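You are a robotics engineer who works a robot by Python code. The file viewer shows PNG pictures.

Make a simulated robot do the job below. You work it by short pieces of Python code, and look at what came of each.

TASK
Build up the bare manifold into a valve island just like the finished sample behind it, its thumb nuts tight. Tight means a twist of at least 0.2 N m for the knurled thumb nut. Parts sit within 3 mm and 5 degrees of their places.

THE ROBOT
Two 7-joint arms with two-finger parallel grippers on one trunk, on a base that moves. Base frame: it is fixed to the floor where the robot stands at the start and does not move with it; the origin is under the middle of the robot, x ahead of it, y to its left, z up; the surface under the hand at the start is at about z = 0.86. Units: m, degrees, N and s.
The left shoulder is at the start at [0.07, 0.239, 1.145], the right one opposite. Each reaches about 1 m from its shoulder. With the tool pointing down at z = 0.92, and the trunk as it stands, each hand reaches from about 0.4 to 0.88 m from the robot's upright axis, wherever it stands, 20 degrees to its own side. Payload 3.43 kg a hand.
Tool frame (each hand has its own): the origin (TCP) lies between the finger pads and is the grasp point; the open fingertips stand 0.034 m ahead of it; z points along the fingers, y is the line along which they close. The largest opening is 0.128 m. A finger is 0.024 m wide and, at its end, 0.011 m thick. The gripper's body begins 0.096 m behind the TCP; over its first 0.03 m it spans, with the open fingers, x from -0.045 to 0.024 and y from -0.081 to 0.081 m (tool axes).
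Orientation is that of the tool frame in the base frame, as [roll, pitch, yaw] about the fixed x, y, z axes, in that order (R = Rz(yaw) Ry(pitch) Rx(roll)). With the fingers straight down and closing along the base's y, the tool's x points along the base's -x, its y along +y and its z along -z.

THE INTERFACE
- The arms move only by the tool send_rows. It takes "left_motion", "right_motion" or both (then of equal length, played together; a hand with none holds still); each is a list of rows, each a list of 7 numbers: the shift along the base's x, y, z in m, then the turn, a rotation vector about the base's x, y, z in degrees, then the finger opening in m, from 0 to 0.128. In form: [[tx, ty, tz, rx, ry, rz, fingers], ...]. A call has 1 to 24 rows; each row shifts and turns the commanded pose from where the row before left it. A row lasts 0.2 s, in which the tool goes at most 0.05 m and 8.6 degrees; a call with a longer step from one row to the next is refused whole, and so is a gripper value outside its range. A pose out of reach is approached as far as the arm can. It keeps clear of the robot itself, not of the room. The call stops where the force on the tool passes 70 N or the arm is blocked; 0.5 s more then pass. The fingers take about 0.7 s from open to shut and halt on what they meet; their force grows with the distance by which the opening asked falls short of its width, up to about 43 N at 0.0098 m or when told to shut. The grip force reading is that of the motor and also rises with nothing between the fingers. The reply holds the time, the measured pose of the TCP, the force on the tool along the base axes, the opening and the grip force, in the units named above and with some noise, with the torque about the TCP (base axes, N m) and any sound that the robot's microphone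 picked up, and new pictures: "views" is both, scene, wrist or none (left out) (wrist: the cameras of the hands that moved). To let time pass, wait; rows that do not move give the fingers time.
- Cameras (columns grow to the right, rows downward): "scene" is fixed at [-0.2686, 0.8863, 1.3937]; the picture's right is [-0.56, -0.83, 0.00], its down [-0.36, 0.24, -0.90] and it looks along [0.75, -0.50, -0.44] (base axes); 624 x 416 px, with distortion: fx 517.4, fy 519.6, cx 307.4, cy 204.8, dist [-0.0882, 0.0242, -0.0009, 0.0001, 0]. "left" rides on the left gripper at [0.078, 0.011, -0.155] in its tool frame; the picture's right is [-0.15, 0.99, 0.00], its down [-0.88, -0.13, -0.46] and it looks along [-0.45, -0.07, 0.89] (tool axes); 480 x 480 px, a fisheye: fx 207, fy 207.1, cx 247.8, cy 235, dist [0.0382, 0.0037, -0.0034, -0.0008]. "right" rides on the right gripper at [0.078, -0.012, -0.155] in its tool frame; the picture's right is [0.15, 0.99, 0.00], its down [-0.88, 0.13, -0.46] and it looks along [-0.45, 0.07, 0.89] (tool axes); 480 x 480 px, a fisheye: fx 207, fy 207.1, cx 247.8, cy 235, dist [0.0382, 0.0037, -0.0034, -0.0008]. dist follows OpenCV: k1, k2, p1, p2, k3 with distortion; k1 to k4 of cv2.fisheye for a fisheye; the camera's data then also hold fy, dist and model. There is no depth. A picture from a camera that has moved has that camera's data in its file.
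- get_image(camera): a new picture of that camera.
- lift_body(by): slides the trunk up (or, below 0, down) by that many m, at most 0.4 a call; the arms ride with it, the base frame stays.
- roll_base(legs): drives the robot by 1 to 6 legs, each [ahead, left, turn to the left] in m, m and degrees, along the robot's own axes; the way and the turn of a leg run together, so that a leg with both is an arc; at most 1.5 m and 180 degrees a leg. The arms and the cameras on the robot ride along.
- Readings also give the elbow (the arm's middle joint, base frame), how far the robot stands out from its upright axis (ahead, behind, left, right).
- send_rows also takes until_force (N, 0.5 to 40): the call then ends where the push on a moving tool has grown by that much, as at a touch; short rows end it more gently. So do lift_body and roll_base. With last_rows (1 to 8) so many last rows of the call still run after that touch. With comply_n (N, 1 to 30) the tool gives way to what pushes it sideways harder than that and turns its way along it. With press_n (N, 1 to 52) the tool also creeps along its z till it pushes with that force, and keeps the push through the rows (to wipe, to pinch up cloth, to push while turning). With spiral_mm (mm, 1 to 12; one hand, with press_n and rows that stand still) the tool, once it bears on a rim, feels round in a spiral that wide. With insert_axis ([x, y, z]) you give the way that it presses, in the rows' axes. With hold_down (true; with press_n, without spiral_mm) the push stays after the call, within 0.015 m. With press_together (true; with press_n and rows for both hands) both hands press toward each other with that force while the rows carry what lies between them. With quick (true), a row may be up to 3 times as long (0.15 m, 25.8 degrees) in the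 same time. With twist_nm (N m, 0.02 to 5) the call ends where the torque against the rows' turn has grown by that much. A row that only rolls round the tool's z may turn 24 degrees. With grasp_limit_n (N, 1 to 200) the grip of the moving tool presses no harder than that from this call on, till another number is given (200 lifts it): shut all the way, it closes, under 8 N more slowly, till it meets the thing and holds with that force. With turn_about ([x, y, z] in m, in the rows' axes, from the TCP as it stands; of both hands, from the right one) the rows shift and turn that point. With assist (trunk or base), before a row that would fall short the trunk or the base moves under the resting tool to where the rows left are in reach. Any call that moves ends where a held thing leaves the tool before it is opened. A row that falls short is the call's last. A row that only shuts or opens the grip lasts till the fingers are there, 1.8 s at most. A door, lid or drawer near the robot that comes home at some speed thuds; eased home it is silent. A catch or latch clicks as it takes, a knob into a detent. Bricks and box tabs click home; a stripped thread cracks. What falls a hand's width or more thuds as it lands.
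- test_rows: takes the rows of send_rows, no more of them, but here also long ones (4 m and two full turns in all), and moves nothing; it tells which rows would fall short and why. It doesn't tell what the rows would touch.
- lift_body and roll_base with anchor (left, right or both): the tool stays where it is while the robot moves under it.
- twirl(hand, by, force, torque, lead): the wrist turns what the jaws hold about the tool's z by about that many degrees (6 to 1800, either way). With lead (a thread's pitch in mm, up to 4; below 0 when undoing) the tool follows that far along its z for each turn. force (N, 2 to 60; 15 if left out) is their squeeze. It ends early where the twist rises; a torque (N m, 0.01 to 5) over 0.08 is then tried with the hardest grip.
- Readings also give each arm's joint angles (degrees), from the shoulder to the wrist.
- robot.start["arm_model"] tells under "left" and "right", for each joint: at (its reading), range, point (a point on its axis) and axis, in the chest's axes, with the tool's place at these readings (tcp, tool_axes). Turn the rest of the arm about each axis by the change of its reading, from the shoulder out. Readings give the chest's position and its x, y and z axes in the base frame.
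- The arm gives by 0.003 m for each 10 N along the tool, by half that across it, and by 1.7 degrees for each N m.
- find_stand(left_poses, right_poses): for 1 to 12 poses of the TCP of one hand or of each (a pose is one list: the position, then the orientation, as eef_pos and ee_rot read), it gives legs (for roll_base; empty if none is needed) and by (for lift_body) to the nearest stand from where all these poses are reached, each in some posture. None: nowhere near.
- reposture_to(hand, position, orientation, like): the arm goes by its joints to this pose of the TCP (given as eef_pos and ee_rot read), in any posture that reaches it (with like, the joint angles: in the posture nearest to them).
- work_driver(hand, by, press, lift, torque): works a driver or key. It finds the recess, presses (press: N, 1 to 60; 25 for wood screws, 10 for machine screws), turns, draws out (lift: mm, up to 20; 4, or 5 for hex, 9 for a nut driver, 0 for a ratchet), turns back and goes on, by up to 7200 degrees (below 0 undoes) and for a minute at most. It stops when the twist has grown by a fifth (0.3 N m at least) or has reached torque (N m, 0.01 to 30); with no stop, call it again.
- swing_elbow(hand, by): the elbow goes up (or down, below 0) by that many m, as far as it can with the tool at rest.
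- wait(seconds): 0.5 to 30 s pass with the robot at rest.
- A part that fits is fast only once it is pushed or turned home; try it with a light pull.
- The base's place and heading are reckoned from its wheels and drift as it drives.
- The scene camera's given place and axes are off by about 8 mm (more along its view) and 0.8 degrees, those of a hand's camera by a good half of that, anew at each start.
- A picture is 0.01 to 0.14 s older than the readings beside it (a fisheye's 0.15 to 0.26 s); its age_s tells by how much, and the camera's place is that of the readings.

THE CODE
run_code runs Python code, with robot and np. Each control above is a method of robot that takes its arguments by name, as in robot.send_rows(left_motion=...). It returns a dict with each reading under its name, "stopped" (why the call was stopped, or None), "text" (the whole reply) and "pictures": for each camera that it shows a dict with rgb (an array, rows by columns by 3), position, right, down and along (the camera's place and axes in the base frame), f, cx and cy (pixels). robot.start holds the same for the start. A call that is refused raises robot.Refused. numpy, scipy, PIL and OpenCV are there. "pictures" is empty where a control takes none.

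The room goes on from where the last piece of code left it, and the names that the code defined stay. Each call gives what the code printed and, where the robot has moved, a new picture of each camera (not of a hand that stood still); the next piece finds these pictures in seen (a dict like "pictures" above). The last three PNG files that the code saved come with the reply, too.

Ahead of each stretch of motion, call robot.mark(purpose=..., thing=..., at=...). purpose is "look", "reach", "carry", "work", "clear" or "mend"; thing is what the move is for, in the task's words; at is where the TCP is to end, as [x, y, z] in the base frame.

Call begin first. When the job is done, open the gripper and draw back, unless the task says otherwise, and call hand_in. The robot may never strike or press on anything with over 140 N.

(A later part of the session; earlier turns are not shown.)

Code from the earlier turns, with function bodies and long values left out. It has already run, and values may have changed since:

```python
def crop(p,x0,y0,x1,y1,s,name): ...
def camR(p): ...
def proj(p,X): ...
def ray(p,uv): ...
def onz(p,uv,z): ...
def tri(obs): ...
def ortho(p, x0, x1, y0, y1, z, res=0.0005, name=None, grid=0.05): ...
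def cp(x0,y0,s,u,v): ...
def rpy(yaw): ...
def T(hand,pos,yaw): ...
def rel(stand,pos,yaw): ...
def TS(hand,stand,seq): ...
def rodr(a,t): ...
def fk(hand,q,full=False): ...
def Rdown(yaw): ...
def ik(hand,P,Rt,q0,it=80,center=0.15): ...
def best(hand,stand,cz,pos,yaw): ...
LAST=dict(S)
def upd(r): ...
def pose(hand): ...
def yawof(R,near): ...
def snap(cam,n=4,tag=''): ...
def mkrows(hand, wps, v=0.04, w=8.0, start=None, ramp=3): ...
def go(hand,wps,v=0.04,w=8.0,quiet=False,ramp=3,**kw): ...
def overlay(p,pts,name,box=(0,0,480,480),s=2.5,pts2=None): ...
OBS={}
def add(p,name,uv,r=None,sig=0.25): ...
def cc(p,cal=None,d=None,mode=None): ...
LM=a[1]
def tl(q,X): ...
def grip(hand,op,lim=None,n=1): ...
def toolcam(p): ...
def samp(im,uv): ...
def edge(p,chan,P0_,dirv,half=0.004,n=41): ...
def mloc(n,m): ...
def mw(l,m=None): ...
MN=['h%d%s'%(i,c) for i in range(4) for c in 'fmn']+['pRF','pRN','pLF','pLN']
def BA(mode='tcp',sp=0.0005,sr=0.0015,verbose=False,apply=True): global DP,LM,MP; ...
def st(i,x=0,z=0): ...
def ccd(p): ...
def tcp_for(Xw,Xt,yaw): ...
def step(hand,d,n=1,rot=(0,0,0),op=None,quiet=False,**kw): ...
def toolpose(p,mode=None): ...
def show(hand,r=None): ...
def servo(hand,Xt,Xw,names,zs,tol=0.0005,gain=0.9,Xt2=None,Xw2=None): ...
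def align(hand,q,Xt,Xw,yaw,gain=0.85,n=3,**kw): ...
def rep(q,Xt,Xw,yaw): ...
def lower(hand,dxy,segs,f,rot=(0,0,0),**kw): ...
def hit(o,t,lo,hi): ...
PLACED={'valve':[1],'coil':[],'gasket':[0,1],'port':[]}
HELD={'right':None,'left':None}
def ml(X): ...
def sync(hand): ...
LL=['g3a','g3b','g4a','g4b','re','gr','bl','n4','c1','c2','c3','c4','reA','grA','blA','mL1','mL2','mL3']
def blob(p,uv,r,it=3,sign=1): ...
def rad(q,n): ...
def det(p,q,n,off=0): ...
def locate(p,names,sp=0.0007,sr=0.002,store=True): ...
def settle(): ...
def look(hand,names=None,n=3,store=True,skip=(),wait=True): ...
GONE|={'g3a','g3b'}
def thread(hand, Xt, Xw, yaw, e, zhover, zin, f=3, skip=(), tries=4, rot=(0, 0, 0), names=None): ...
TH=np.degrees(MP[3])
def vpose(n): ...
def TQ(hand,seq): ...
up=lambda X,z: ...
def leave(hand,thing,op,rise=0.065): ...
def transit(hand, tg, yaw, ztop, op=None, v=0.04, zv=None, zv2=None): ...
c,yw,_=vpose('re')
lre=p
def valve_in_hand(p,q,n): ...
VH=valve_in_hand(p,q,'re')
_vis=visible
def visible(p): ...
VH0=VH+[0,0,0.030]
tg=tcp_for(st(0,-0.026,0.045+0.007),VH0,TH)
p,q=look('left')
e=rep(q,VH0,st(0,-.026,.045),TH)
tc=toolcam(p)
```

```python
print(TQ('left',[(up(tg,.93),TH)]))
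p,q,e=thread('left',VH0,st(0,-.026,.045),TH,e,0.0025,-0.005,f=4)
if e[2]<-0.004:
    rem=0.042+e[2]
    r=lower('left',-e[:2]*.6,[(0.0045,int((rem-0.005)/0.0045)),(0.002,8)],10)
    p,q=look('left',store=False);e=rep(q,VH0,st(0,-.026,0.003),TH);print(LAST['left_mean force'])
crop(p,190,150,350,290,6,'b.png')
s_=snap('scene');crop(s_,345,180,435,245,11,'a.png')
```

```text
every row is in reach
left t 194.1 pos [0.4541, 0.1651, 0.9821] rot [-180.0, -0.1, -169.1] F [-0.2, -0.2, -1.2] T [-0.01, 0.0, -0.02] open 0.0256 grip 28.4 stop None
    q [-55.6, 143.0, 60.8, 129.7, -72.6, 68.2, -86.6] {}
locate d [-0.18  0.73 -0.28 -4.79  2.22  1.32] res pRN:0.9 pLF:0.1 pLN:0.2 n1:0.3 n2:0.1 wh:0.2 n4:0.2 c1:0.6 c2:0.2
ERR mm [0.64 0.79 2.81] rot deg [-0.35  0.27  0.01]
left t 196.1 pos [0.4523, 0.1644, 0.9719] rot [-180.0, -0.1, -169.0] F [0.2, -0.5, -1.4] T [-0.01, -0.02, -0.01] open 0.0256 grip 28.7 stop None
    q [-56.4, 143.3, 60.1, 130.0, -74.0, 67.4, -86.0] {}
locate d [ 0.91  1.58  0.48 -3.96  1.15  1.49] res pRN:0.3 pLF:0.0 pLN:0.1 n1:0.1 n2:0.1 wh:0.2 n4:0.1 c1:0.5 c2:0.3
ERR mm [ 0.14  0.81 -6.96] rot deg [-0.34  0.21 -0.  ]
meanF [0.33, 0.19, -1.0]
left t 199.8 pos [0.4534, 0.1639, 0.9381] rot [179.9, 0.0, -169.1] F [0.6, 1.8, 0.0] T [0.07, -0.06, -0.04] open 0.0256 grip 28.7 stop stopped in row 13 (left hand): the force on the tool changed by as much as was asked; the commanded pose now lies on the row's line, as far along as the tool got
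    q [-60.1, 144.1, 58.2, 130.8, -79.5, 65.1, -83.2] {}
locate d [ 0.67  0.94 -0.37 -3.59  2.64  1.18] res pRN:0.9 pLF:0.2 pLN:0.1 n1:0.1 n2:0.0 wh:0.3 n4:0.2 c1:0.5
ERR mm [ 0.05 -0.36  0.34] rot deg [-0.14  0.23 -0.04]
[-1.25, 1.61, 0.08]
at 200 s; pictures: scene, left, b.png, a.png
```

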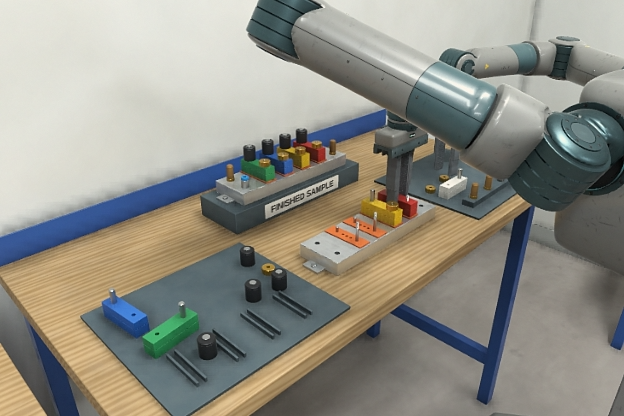

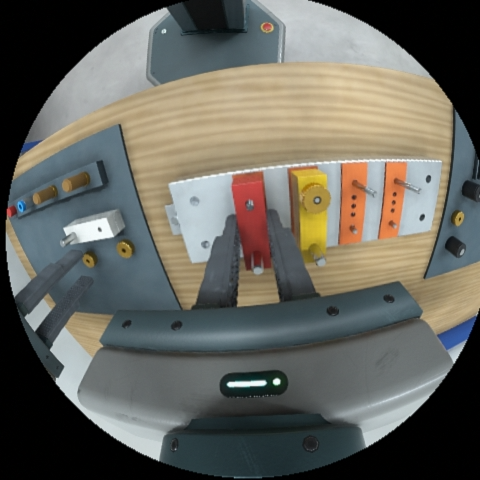

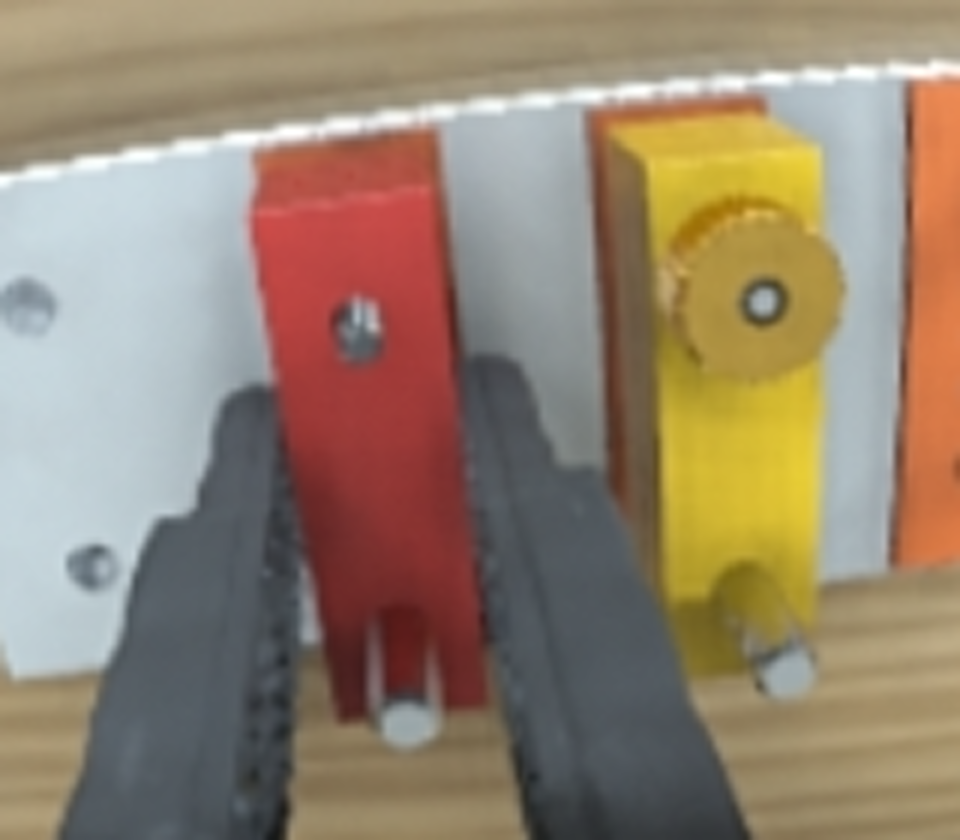

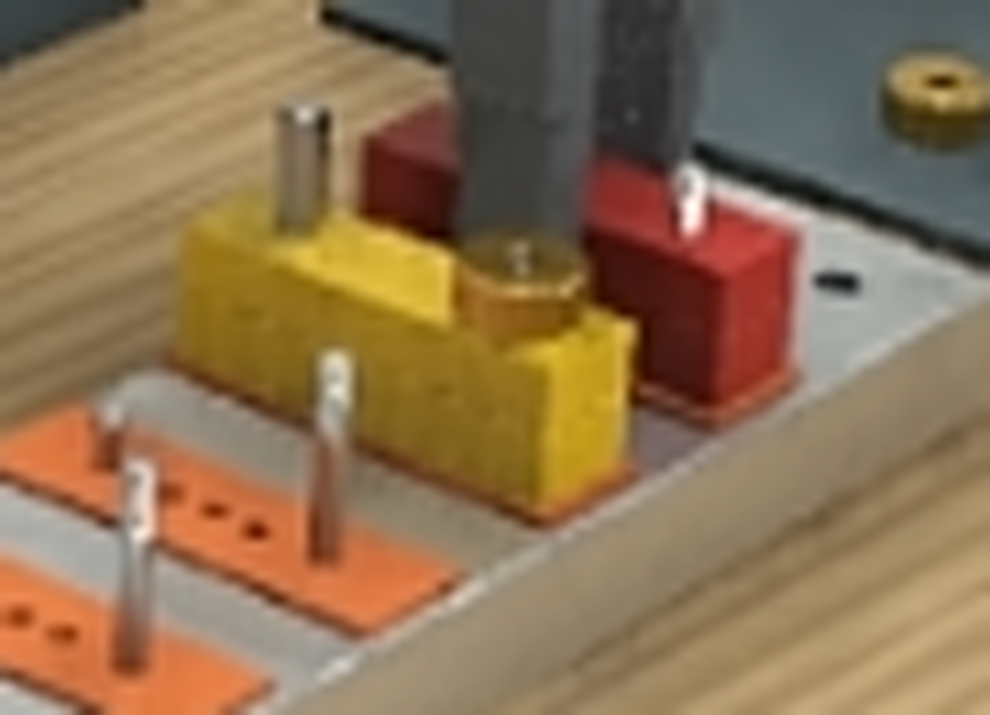

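```python
PLACED['valve'].append(0)
leave('left','red valve',0.039)
c,yw,_=vpose('bl')
robot.mark(purpose='reach',thing='blue valve',at=[c[0],c[1],0.908])
transit('left',[c[0],c[1],0.94],yw,1.008,op=0.042,zv=0.992,zv2=0.975)
p,q=look('left');print((c-q['T'])@q['RT'],LAST['left_elbow'])
overlay(p,{k:proj(q,LM[k]) for k in LL},'a.png',(130,100,370,310),4)
```

```text
left t 200.8 pos [0.4532, 0.164, 0.9366] rot [179.9, -0.1, -169.2] F [0.3, 0.3, -0.1] T [0.02, 0.0, 0.01] open 0.0385 grip 0.1 stop None
    q [-60.1, 144.1, 58.1, 130.8, -79.6, 65.0, -83.2] {'left_mean force': [-0.53, 0.42, -0.01], 'right_mean force': [0.06, -0.2, 0.16]}
left t 206.3 pos [0.4325, 0.766, 0.9394] rot [-179.8, 0.1, -160.9] F [0.5, 1.0, -0.3] T [0.04, 0.01, 0.01] open 0.0416 grip 0.1 stop None
    q [-37.4, 90.7, 42.0, 78.3, -90.2, 94.2, -172.1] {}
locate d [-0.27  0.43  0.62 -0.22  0.51  0.25] res gr:0.0 bl:0.0 n4:0.2 c1:7.6 c2:6.2 c3:0.1 c4:0.1
[-0.0008  0.0006  0.0354] [0.1087, 0.6699, 1.1539]
at 207 s; pictures: scene, left, a.png
```

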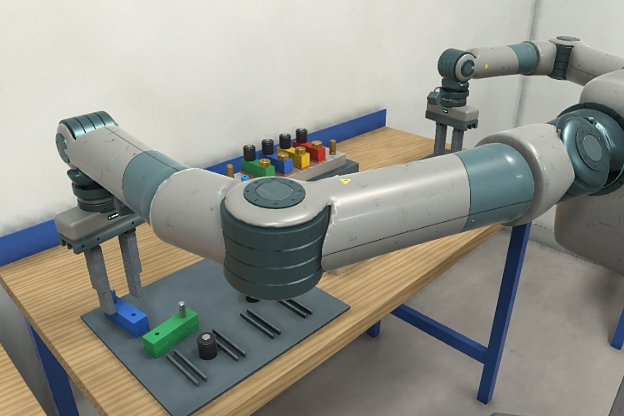

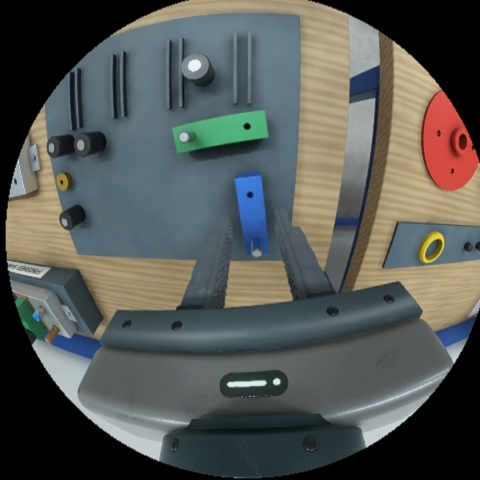

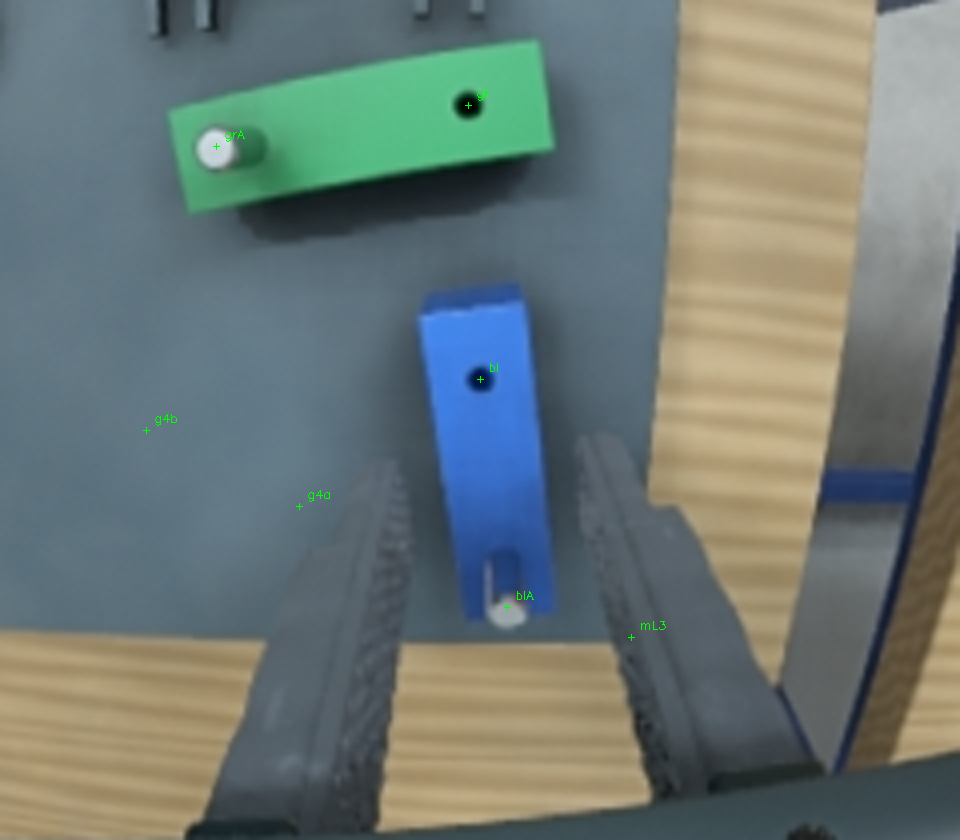

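```python
def visible(p):
    q=cc(p);out=[]
    for n in _vis(p):
        d=LM[n]-q['position'];L=np.linalg.norm(d)
        if L<0.47 and -d[2]/L>(0.62 if n[0]=='c' else 0.5): out.append(n)
    return out
add(p,'blA',cp(130,100,4,507,612),sig=.4);add(p,'grA',cp(130,100,4,215,149),sig=.4)
align('left',q,np.zeros(3),np.array([c[0],c[1],0.908]),yw,n=4)
grip('left',0.0,30)
p,q=look('left',['gr','c4','n4'],wait=False);lh=p
VH=valve_in_hand(p,q,'bl');GONE.add('bl')
tc=toolcam(p)
overlay(p,{'h':proj(tc,VH),'a':proj(tc,[VH[0]-0.052,0,VH[2]-0.025])},'a.png',(190,150,320,300),7)
assert abs(VH[0]-0.026)<0.003 and abs(VH[1])<0.0006 and 0.024<LAST['left_opening']<0.027
VH0=VH+[0,0,0.030];HELD['left']=([-.05,-.018,-0.01],[.05,.018,0.047])
tg=tcp_for(st(2,-0.026,0.045+0.007),VH0,TH);print(tg)
robot.mark(purpose='carry',thing='blue valve',at=[tg[0],tg[1],0.935])
transit('left',tg,TH,1.01,zv=0.97,zv2=1.0)
p,q=look('left');e=rep(q,VH0,st(2,-.026,.045),TH);print(LAST['left_elbow'])
tc=toolcam(p);print(onz(tc,blob(p,proj(tc,VH),5,6),VH[2]))
```

```text
left t 208.0 pos [0.4344, 0.7661, 0.9077] rot [-179.7, 0.1, -160.9] F [0.3, 0.3, 0.8] T [0.02, -0.04, -0.03] open 0.0416 grip 0.1 stop None
    q [-39.6, 90.7, 38.9, 78.3, -89.2, 89.1, -172.2] {}
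left t 209.4 pos [0.4359, 0.7668, 0.9076] rot [179.7, -0.1, -161.4] F [-0.5, -0.4, 0.4] T [0.0, -0.01, -0.02] open 0.0257 grip 25.5 stop None
    q [-39.7, 91.0, 38.7, 78.3, -89.3, 89.0, -172.3] {'left_mean force': [0.04, 0.22, 0.16], 'right_mean force': [0.06, 0.14, 0.01]}
locate d [-1.65 -0.5   0.34 -1.02 -0.46  1.55] res gr:0.2 c4:0.2 n4:0.1
pred [0.0268 0.0002 0.0136] seen [0.027  0.0001 0.0136]
[0.4326 0.2728 0.9834]
left t 214.0 pos [0.4315, 0.2713, 0.9856] rot [-179.9, 0.3, -168.8] F [0.0, -0.6, -0.9] T [0.02, -0.01, -0.01] open 0.0257 grip 25.4 stop None
    q [-43.9, 128.9, 47.0, 134.7, -73.2, 68.4, -98.9] {}
locate d [-0.87  0.93  0.4  -1.34  0.45  1.03] res pRF:0.1 pRN:0.1 pLF:0.2 pLN:0.4 n1:0.0 wh:0.1 n4:0.1 c1:0.1 c2:0.2 c3:0.3
ERR mm [-1.74 -0.8   8.42] rot deg [-0.21 -0.19  0.23]
[0.2857, 0.5563, 1.3365]
[0.0268 0.0001 0.0136]
at 215 s; pictures: scene, left, a.png
```

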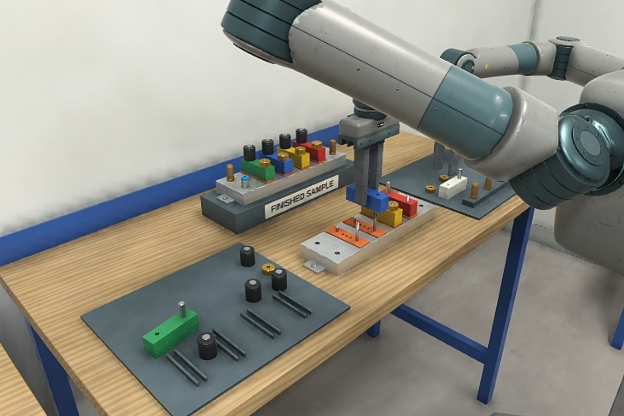

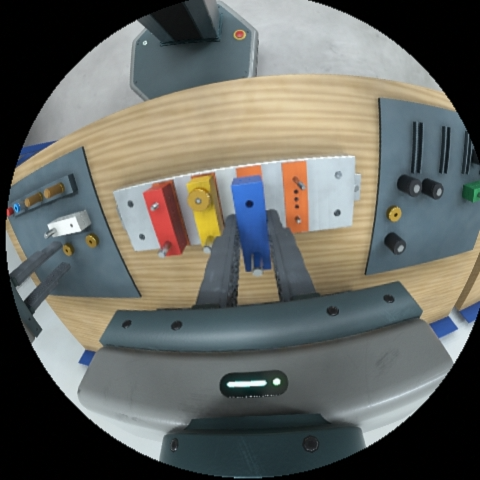

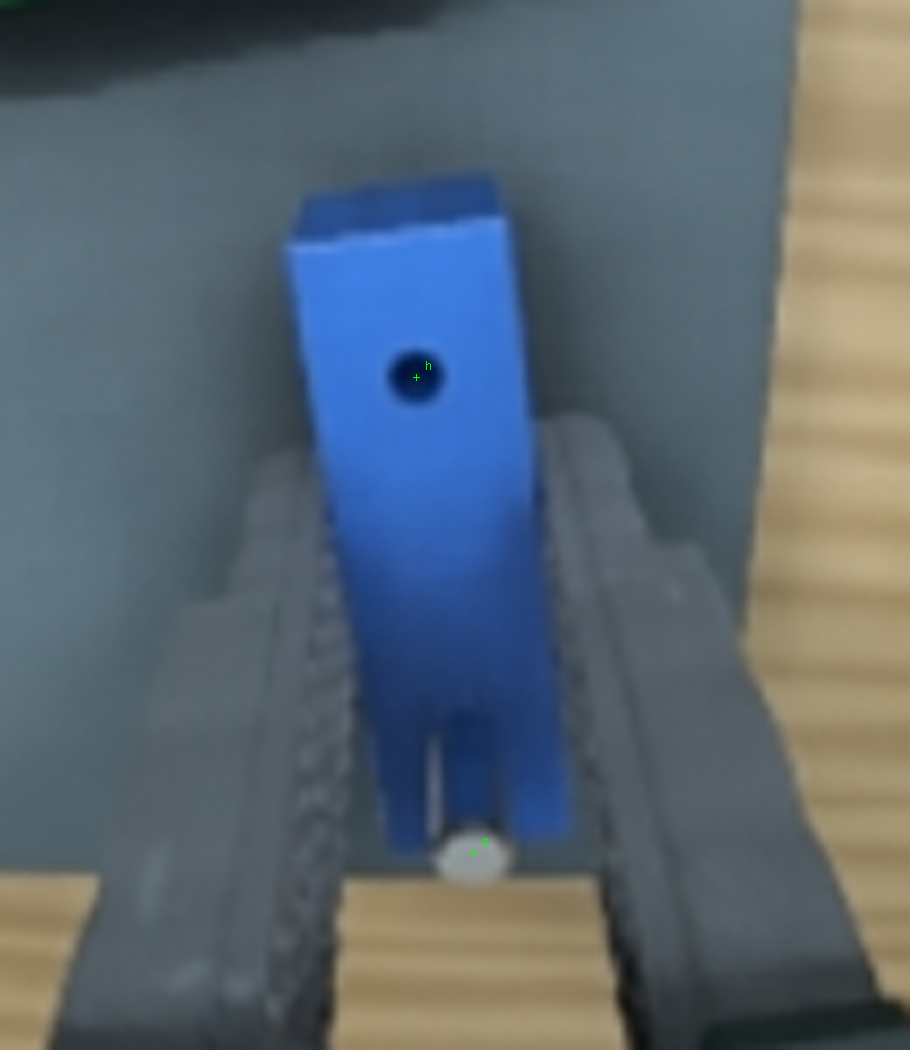

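```python
def seat_valve(i,yaw,e):
    p,q,e=thread('left',VH0,st(i,-.026,.045),yaw,e,0.0025,-0.005,f=4)
    if e[2]<-0.004:
        rem=0.042+e[2]
        r=lower('left',-e[:2]*.6,[(0.0045,int((rem-0.005)/0.0045)),(0.002,8)],10)
        p,q=look('left',store=False);e=rep(q,VH0,st(i,-.026,0.003),yaw);print(LAST['left_mean force'])
    crop(p,170,150,330,290,6,'b.png')
    s_=snap('scene');crop(s_,315,180,435,260,9,'a.png')
    return p,q,e
p,q,e=seat_valve(2,TH,e)
```

```text
left t 215.4 pos [0.4323, 0.2726, 0.9778] rot [-179.9, 0.2, -168.8] F [0.4, -0.5, -2.3] T [-0.01, -0.03, 0.0] open 0.0257 grip 26.1 stop None
    q [-44.6, 129.0, 46.5, 134.8, -74.2, 67.9, -98.6] {}
locate d [-0.57 -0.21  0.03 -0.91 -0.21  1.02] res pRF:0.1 pRN:0.1 pLF:0.2 pLN:0.5 n1:0.1 wh:0.0 n4:0.2 c1:0.3 c2:0.1
ERR mm [-0.37 -0.56  1.99] rot deg [-0.12 -0.22  0.27]
left t 217.5 pos [0.4325, 0.2744, 0.9698] rot [-179.8, 0.2, -168.6] F [-0.4, -0.9, -0.7] T [-0.03, 0.02, 0.07] open 0.0257 grip 25.4 stop None
    q [-45.5, 128.9, 45.8, 134.9, -75.6, 67.0, -98.3] {}
locate d [ 0.29  0.06 -0.46 -0.33  1.84 -0.04] res pRF:0.1 pRN:0.2 pLF:0.3 pLN:0.1 n1:0.1 n2:0.1 wh:0.1 n4:0.1 c1:0.3 c2:0.1
ERR mm [ 0.41  1.   -7.  ] rot deg [-0.22 -0.11  0.31]
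meanF [0.28, -0.79, -1.36]
left t 221.2 pos [0.4332, 0.2739, 0.9341] rot [-179.9, 0.0, -168.8] F [0.2, 0.3, 0.6] T [0.03, -0.02, 0.01] open 0.0257 grip 25.3 stop stopped in row 13 (left hand): the force on the tool changed by as much as was asked; the commanded pose now lies on the row's line, as far along as the tool got
    q [-49.5, 130.0, 43.5, 135.4, -81.1, 63.6, -95.8] {}
locate d [-0.56  0.38  0.5   0.29  0.2  -0.5 ] res pRF:0.1 pRN:0.3 pLF:0.4 pLN:0.3 n1:0.1 wh:0.1 n4:0.0
ERR mm [ 0.51  0.31 -0.34] rot deg [-0.06  0.01  0.18]
[-1.16, 0.22, 0.09]
at 222 s; pictures: scene, left, b.png, a.png
```

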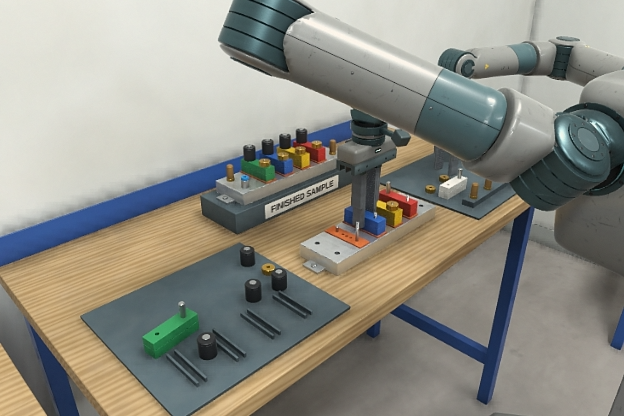

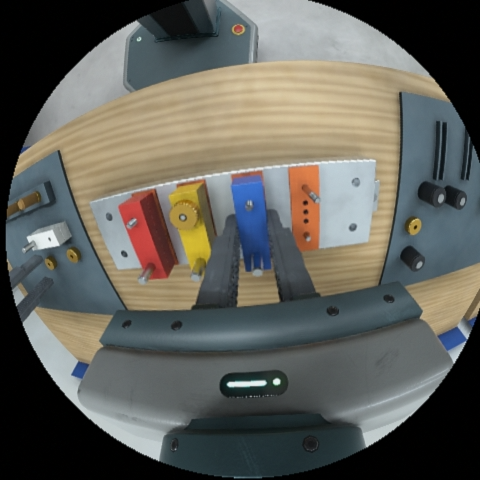

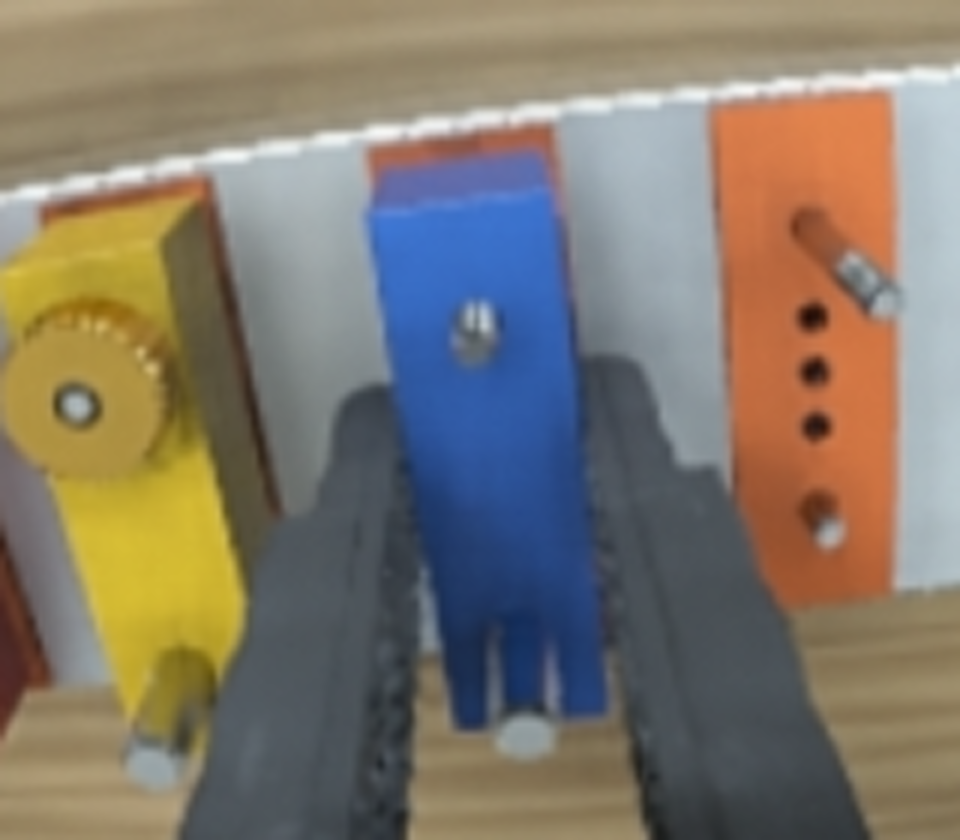

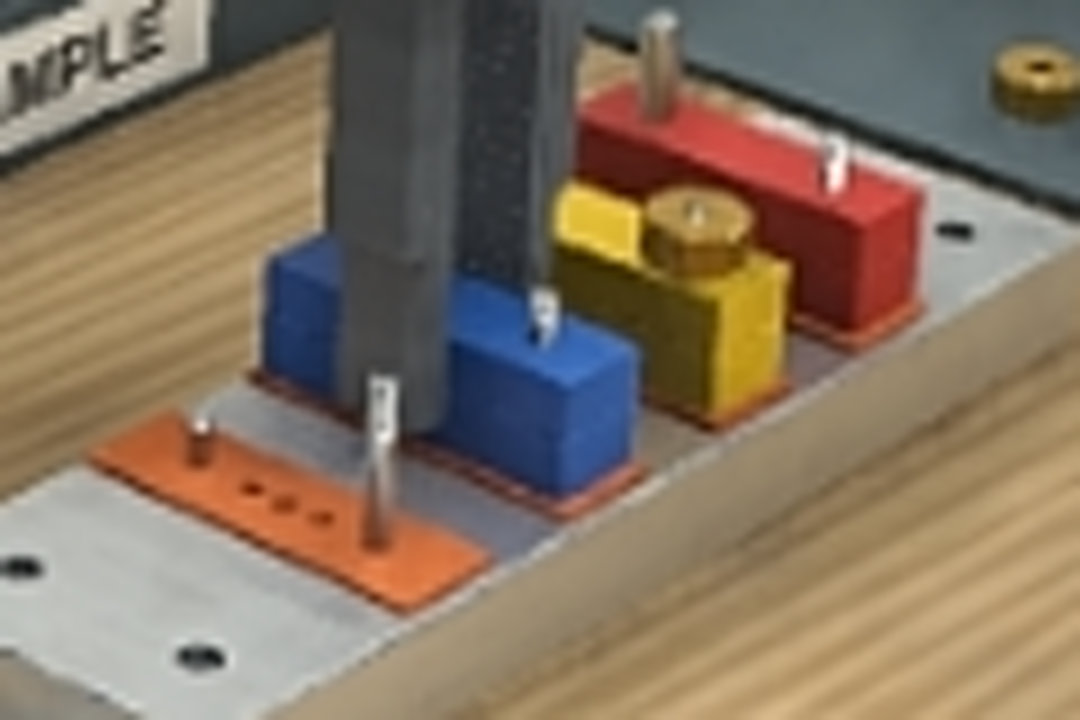

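```python
PLACED['valve'].append(2)
leave('left','blue valve',0.039)
c,yw,_=vpose('gr');yw+=180
robot.mark(purpose='reach',thing='green valve',at=[c[0],c[1],0.910])
transit('left',[c[0],c[1],0.94],yw,1.005,op=0.042,zv=0.992,zv2=0.975)
p,q=look('left');print((c-q['T'])@q['RT'],LAST['left_elbow'])
overlay(p,{k:proj(q,LM[k]) for k in LL},'a.png',(130,100,370,310),4)
```

```text
left t 222.2 pos [0.4344, 0.2743, 0.9333] rot [-179.9, -0.1, -168.8] F [0.2, 0.0, 0.6] T [-0.02, 0.0, 0.01] open 0.0395 grip 0.1 stop None
    q [-49.5, 130.0, 43.5, 135.3, -81.0, 63.6, -96.0] {'left_mean force': [-0.22, -0.1, 0.04], 'right_mean force': [0.22, -0.36, 0.04]}
left t 226.6 pos [0.3513, 0.7175, 0.9407] rot [-179.9, 0.2, -70.7] F [-0.6, -0.7, 0.2] T [-0.01, 0.01, 0.0] open 0.0424 grip 0.0 stop None
    q [-40.7, 75.6, 59.2, 98.9, -98.8, 108.8, -74.6] {}
locate d [-0.2  -0.42 -0.24 -0.42  0.38  1.63] res gr:0.1 c3:0.1 c4:0.1
[-0.0004 -0.0016  0.0361] [0.0329, 0.6596, 1.0739]
at 227 s; pictures: scene, left, a.png
```

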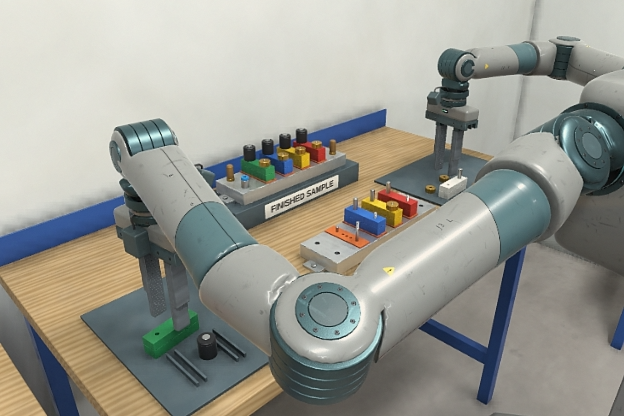

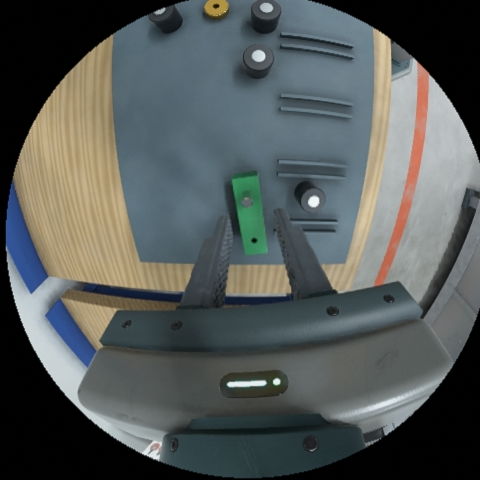

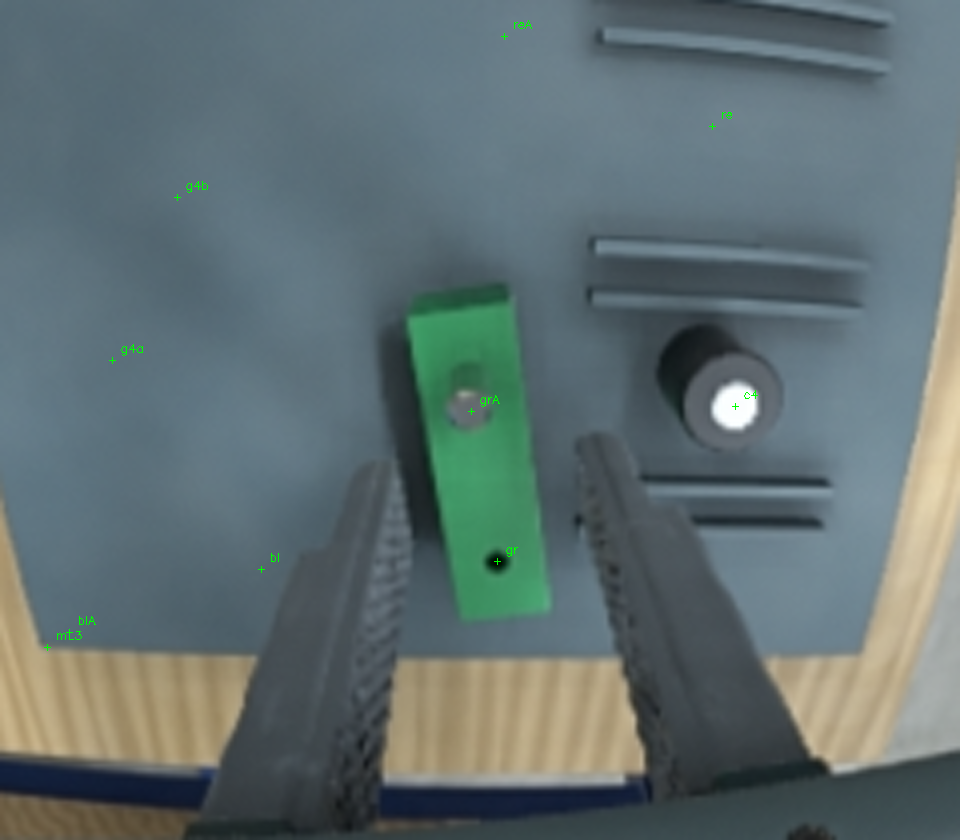

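```python
align('left',q,np.zeros(3),np.array([c[0]+0.0003,c[1],0.910]),yw+0.6,n=4)
grip('left',0.0,30)
p,q=look('left',['c3','c4'],wait=False);lh=p
VH=valve_in_hand(p,q,'gr');GONE.add('gr')
tc=toolcam(p)
overlay(p,{'h':proj(tc,VH),'a':proj(tc,[VH[0]+0.052,0,VH[2]-0.025])},'a.png',(190,150,320,300),7)
assert abs(VH[0]+0.026)<0.003 and abs(VH[1])<0.0006 and 0.024<LAST['left_opening']<0.027
VH0=VH+[0,0,0.030];HELD['left']=([-.05,-.018,-0.01],[.05,.018,0.047])
tg=tcp_for(st(3,-0.026,0.045+0.007),VH0,TH+180);print(tg)
robot.mark(purpose='carry',thing='green valve',at=[tg[0],tg[1],0.937])
transit('left',tg,TH+180,1.012,zv=0.975,zv2=1.002)
p,q=look('left');e=rep(q,VH0,st(3,-.026,.045),TH+180);print(LAST['left_elbow'])
tc=toolcam(p);print(onz(tc,blob(p,proj(tc,VH),5,6),VH[2]))
```

```text
left t 228.5 pos [0.3528, 0.7199, 0.9106] rot [179.8, 0.2, -70.4] F [0.3, -0.1, -0.7] T [0.03, -0.01, 0.03] open 0.0424 grip 0.1 stop None
    q [-41.3, 74.7, 55.6, 98.6, -99.9, 104.6, -74.8] {}
left t 230.0 pos [0.3524, 0.72, 0.9107] rot [179.8, 0.1, -70.4] F [-0.2, -0.1, 0.6] T [-0.1, 0.0, -0.01] open 0.026 grip 26.2 stop None
    q [-41.2, 74.6, 55.7, 98.5, -100.0, 104.7, -74.8] {'left_mean force': [0.19, -0.14, 0.49], 'right_mean force': [-0.03, 0.2, 0.37]}
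locate d [ 0.16 -0.52  0.    0.06  0.06  1.48] res c3:0.0 c4:0.0
pred [-0.0254 -0.0002  0.0159] seen [-0.0256  0.0001  0.0159]
[0.4206 0.3268 0.9857]
left t 233.9 pos [0.4227, 0.3245, 0.9842] rot [-179.8, 0.3, 10.8] F [0.2, 0.5, -1.7] T [0.02, 0.0, 0.0] open 0.026 grip 26.2 stop None
    q [-47.6, 117.3, 52.8, 134.5, -75.6, 78.9, 75.0] {}
locate d [ 0.58  0.14 -0.5   1.89  0.   -0.96] res pRF:0.1 pRN:0.1 pLF:0.4 n1:0.2 wh:0.1 n4:0.0 c1:0.1 c2:0.1 c3:0.2
ERR mm [ 1.85 -2.41  4.81] rot deg [ 0.18  0.3  -0.29]
[0.2439, 0.6085, 1.2804]
[-0.0255  0.0001  0.0159]
at 234 s; pictures: scene, left, a.png
```

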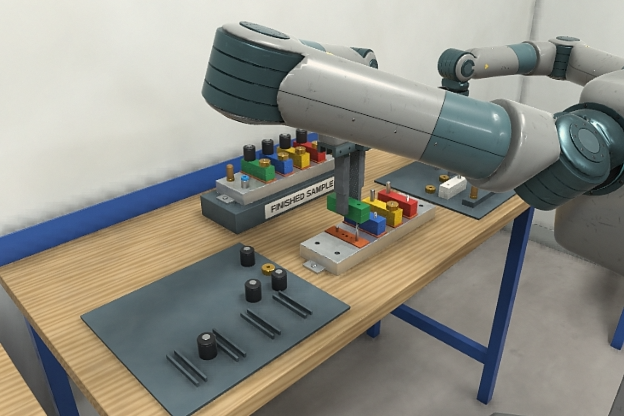

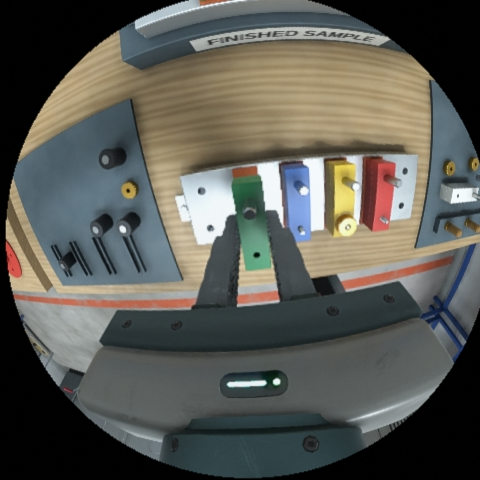

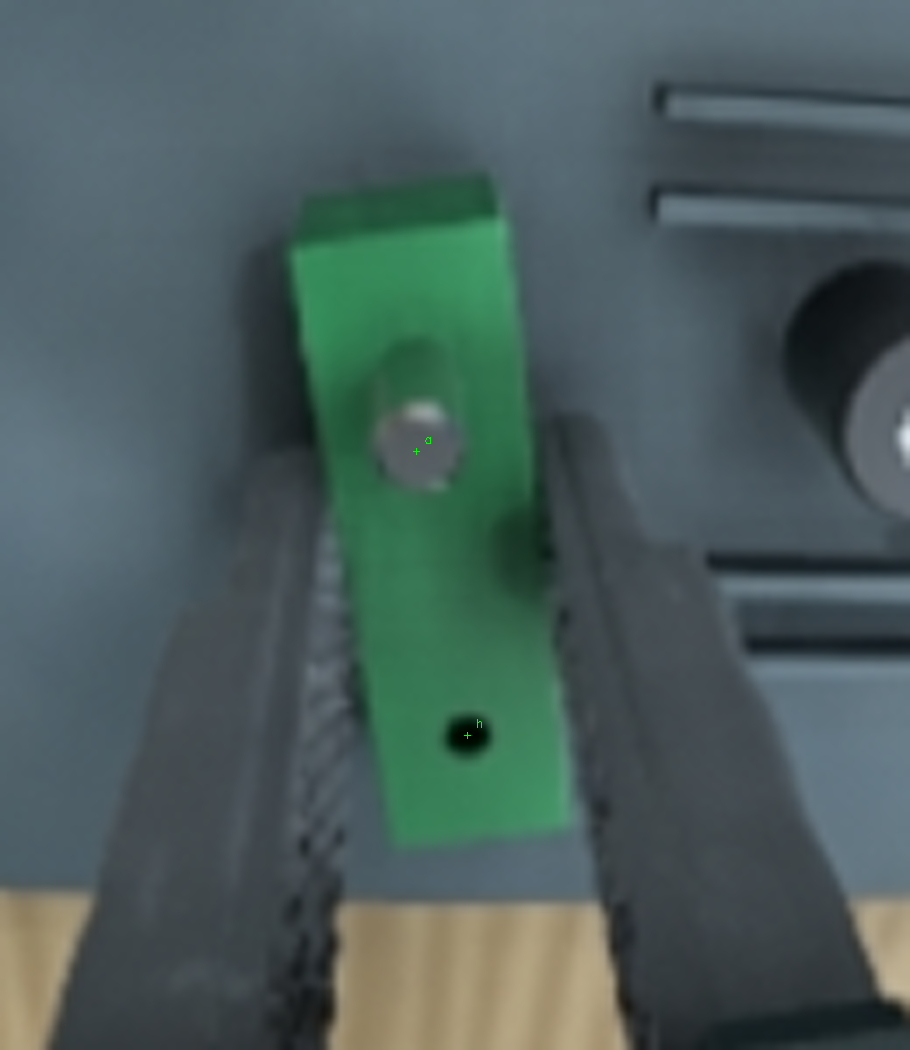

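```python
lgr=p
p,q,e=seat_valve(3,TH+180,e)
```

```text
left t 235.1 pos [0.421, 0.3273, 0.9809] rot [-179.8, 0.3, 10.8] F [-0.2, -0.1, -1.0] T [0.01, -0.01, 0.01] open 0.026 grip 26.3 stop None
    q [-47.5, 116.7, 52.5, 134.8, -76.0, 79.0, 74.8] {}
locate d [-0.35 -0.2  -0.23  0.51  0.85  0.39] res pRF:0.1 pRN:0.1 pLF:0.2 n1:0.2 wh:0.1 n4:0.0 c1:0.1 c2:0.2 c3:0.1
ERR mm [-0.4   0.53  2.8 ] rot deg [ 0.11  0.34 -0.27]
left t 237.2 pos [0.4193, 0.3274, 0.9742] rot [-180.0, 0.5, 10.8] F [-1.3, -1.1, 0.4] T [-0.11, 0.08, 0.04] open 0.026 grip 25.8 stop None
    q [-48.3, 116.8, 51.8, 134.9, -77.1, 78.1, 75.0] {}
locate d [ 1.07 -0.06 -0.41  0.87 -0.1   1.17] res pRF:0.0 pRN:0.0 pLF:0.1 n1:0.2 wh:0.2 n4:0.1 c1:0.2 c2:0.1 c3:0.0
ERR mm [ 0.02  0.43 -5.58] rot deg [-0.03  0.38 -0.2 ]
meanF [-0.73, -2.07, -1.05]
left t 241.0 pos [0.4206, 0.3258, 0.9365] rot [-180.0, 0.2, 10.7] F [-0.2, -0.5, 0.5] T [0.01, -0.04, -0.01] open 0.026 grip 26.3 stop stopped in row 14 (left hand): the force on the tool changed by as much as was asked; the commanded pose now lies on the row's line, as far along as the tool got
    q [-49.5, 118.3, 45.7, 135.9, -82.4, 72.3, 76.6] {}
locate d [ 1.58  0.06 -0.32  1.28  1.48  1.26] res pRF:0.1 pRN:0.1 pLF:0.5 n4:0.1 c1:0.2 c2:0.2
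ERR mm [-0.09 -0.08 -0.37] rot deg [ 0.09  0.15 -0.25]
[0.15, 0.31, 0.14]
at 242 s; pictures: scene, left, b.png, a.png
```

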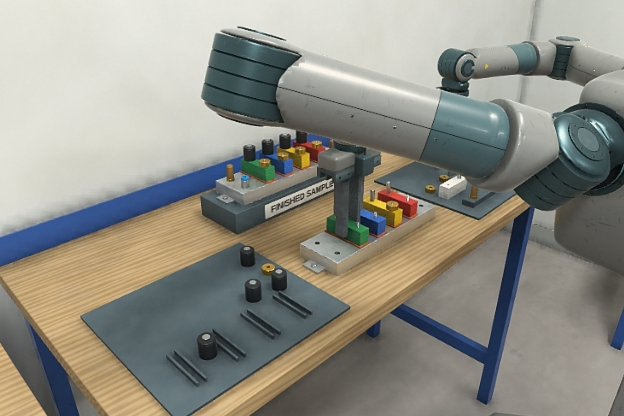

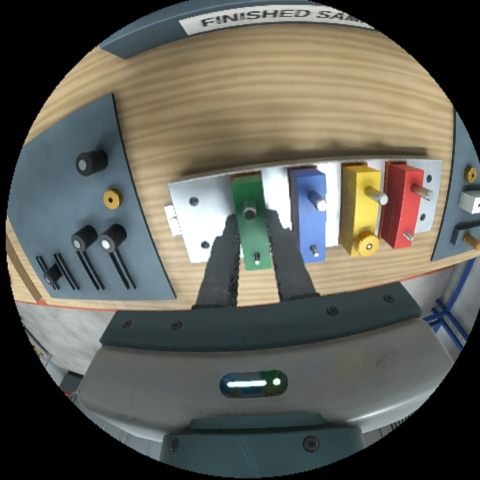

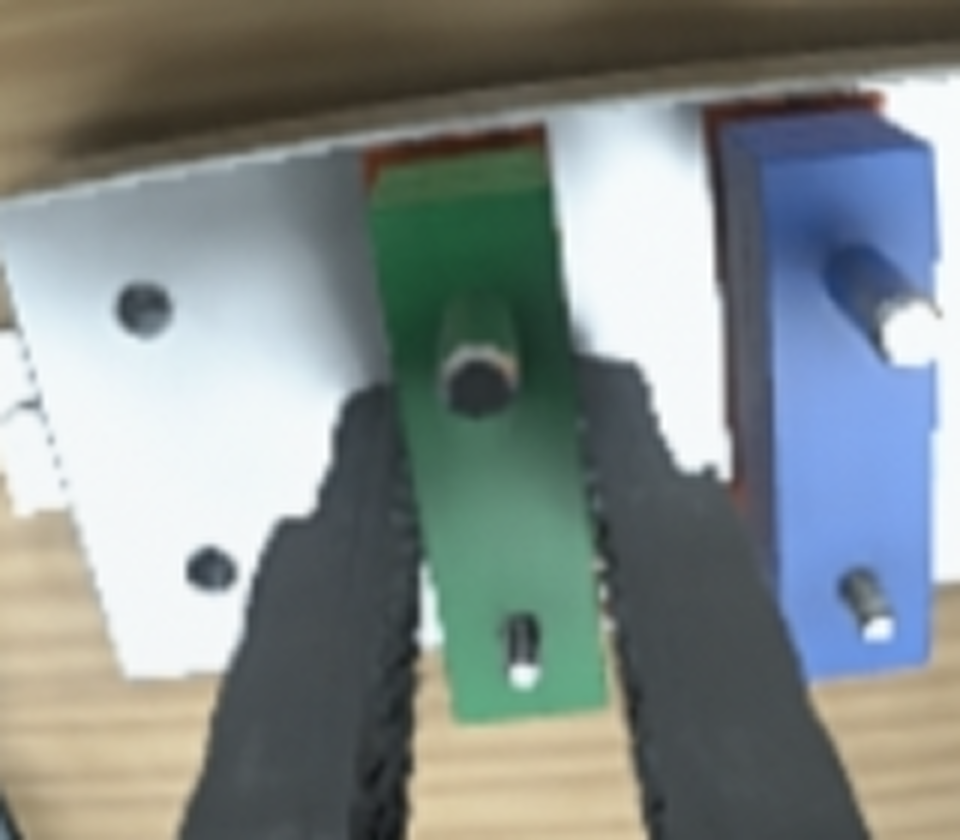

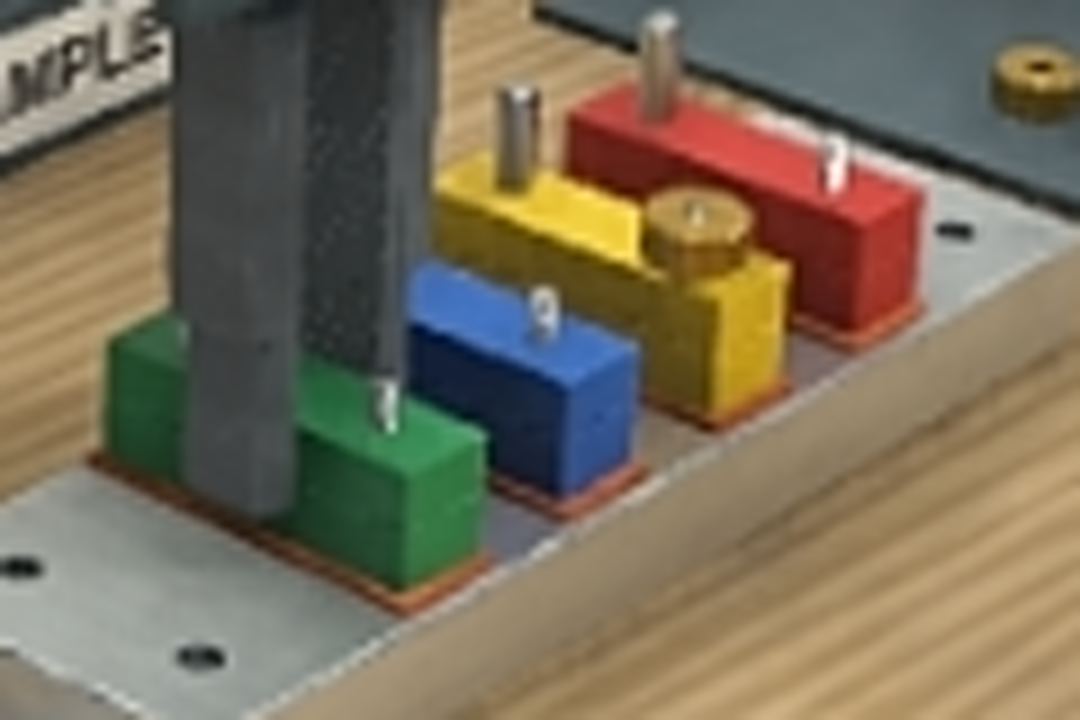

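```python
PLACED['valve'].append(3)
leave('left','green valve',0.039)
c=LM['n4']
robot.mark(purpose='reach',thing='thumb nut',at=[c[0],c[1],0.9015])
transit('left',[c[0],c[1],0.925],187,1.003,zv=0.99,zv2=0.965)
p,q=look('left',['n4','c1','c4','pLF','pLN']);print((c-q['T'])@q['RT'],LAST['left_elbow'])
overlay(p,{k:proj(q,LM[k]) for k in LL+MN},'a.png',(130,100,400,310),4)
```

```text
left t 242.1 pos [0.4191, 0.3274, 0.9369] rot [179.9, 0.2, 10.7] F [0.7, 0.5, 0.3] T [0.05, 0.03, 0.01] open 0.0384 grip 0.1 stop None
    q [-49.5, 118.3, 45.7, 136.0, -82.4, 72.2, 76.6] {'left_mean force': [0.14, 0.08, 0.03], 'right_mean force': [0.15, 0.08, 0.18]}
left t 245.0 pos [0.4332, 0.498, 0.9239] rot [-179.8, -0.1, 7.5] F [-1.4, 0.9, 0.9] T [-0.02, 0.0, -0.01] open 0.0384 grip 0.1 stop None
    q [-41.0, 96.9, 39.6, 121.0, -86.7, 85.9, 42.7] {}
locate d [ 1.14 -0.14  0.2  -0.49  0.48 -0.26] res n4:0.2 c1:0.2 c4:5.9 pLF:0.1 pLN:0.1
[-0.0009 -0.0033  0.0482] [0.1353, 0.6612, 1.184]
at 246 s; pictures: scene, left, a.png
```

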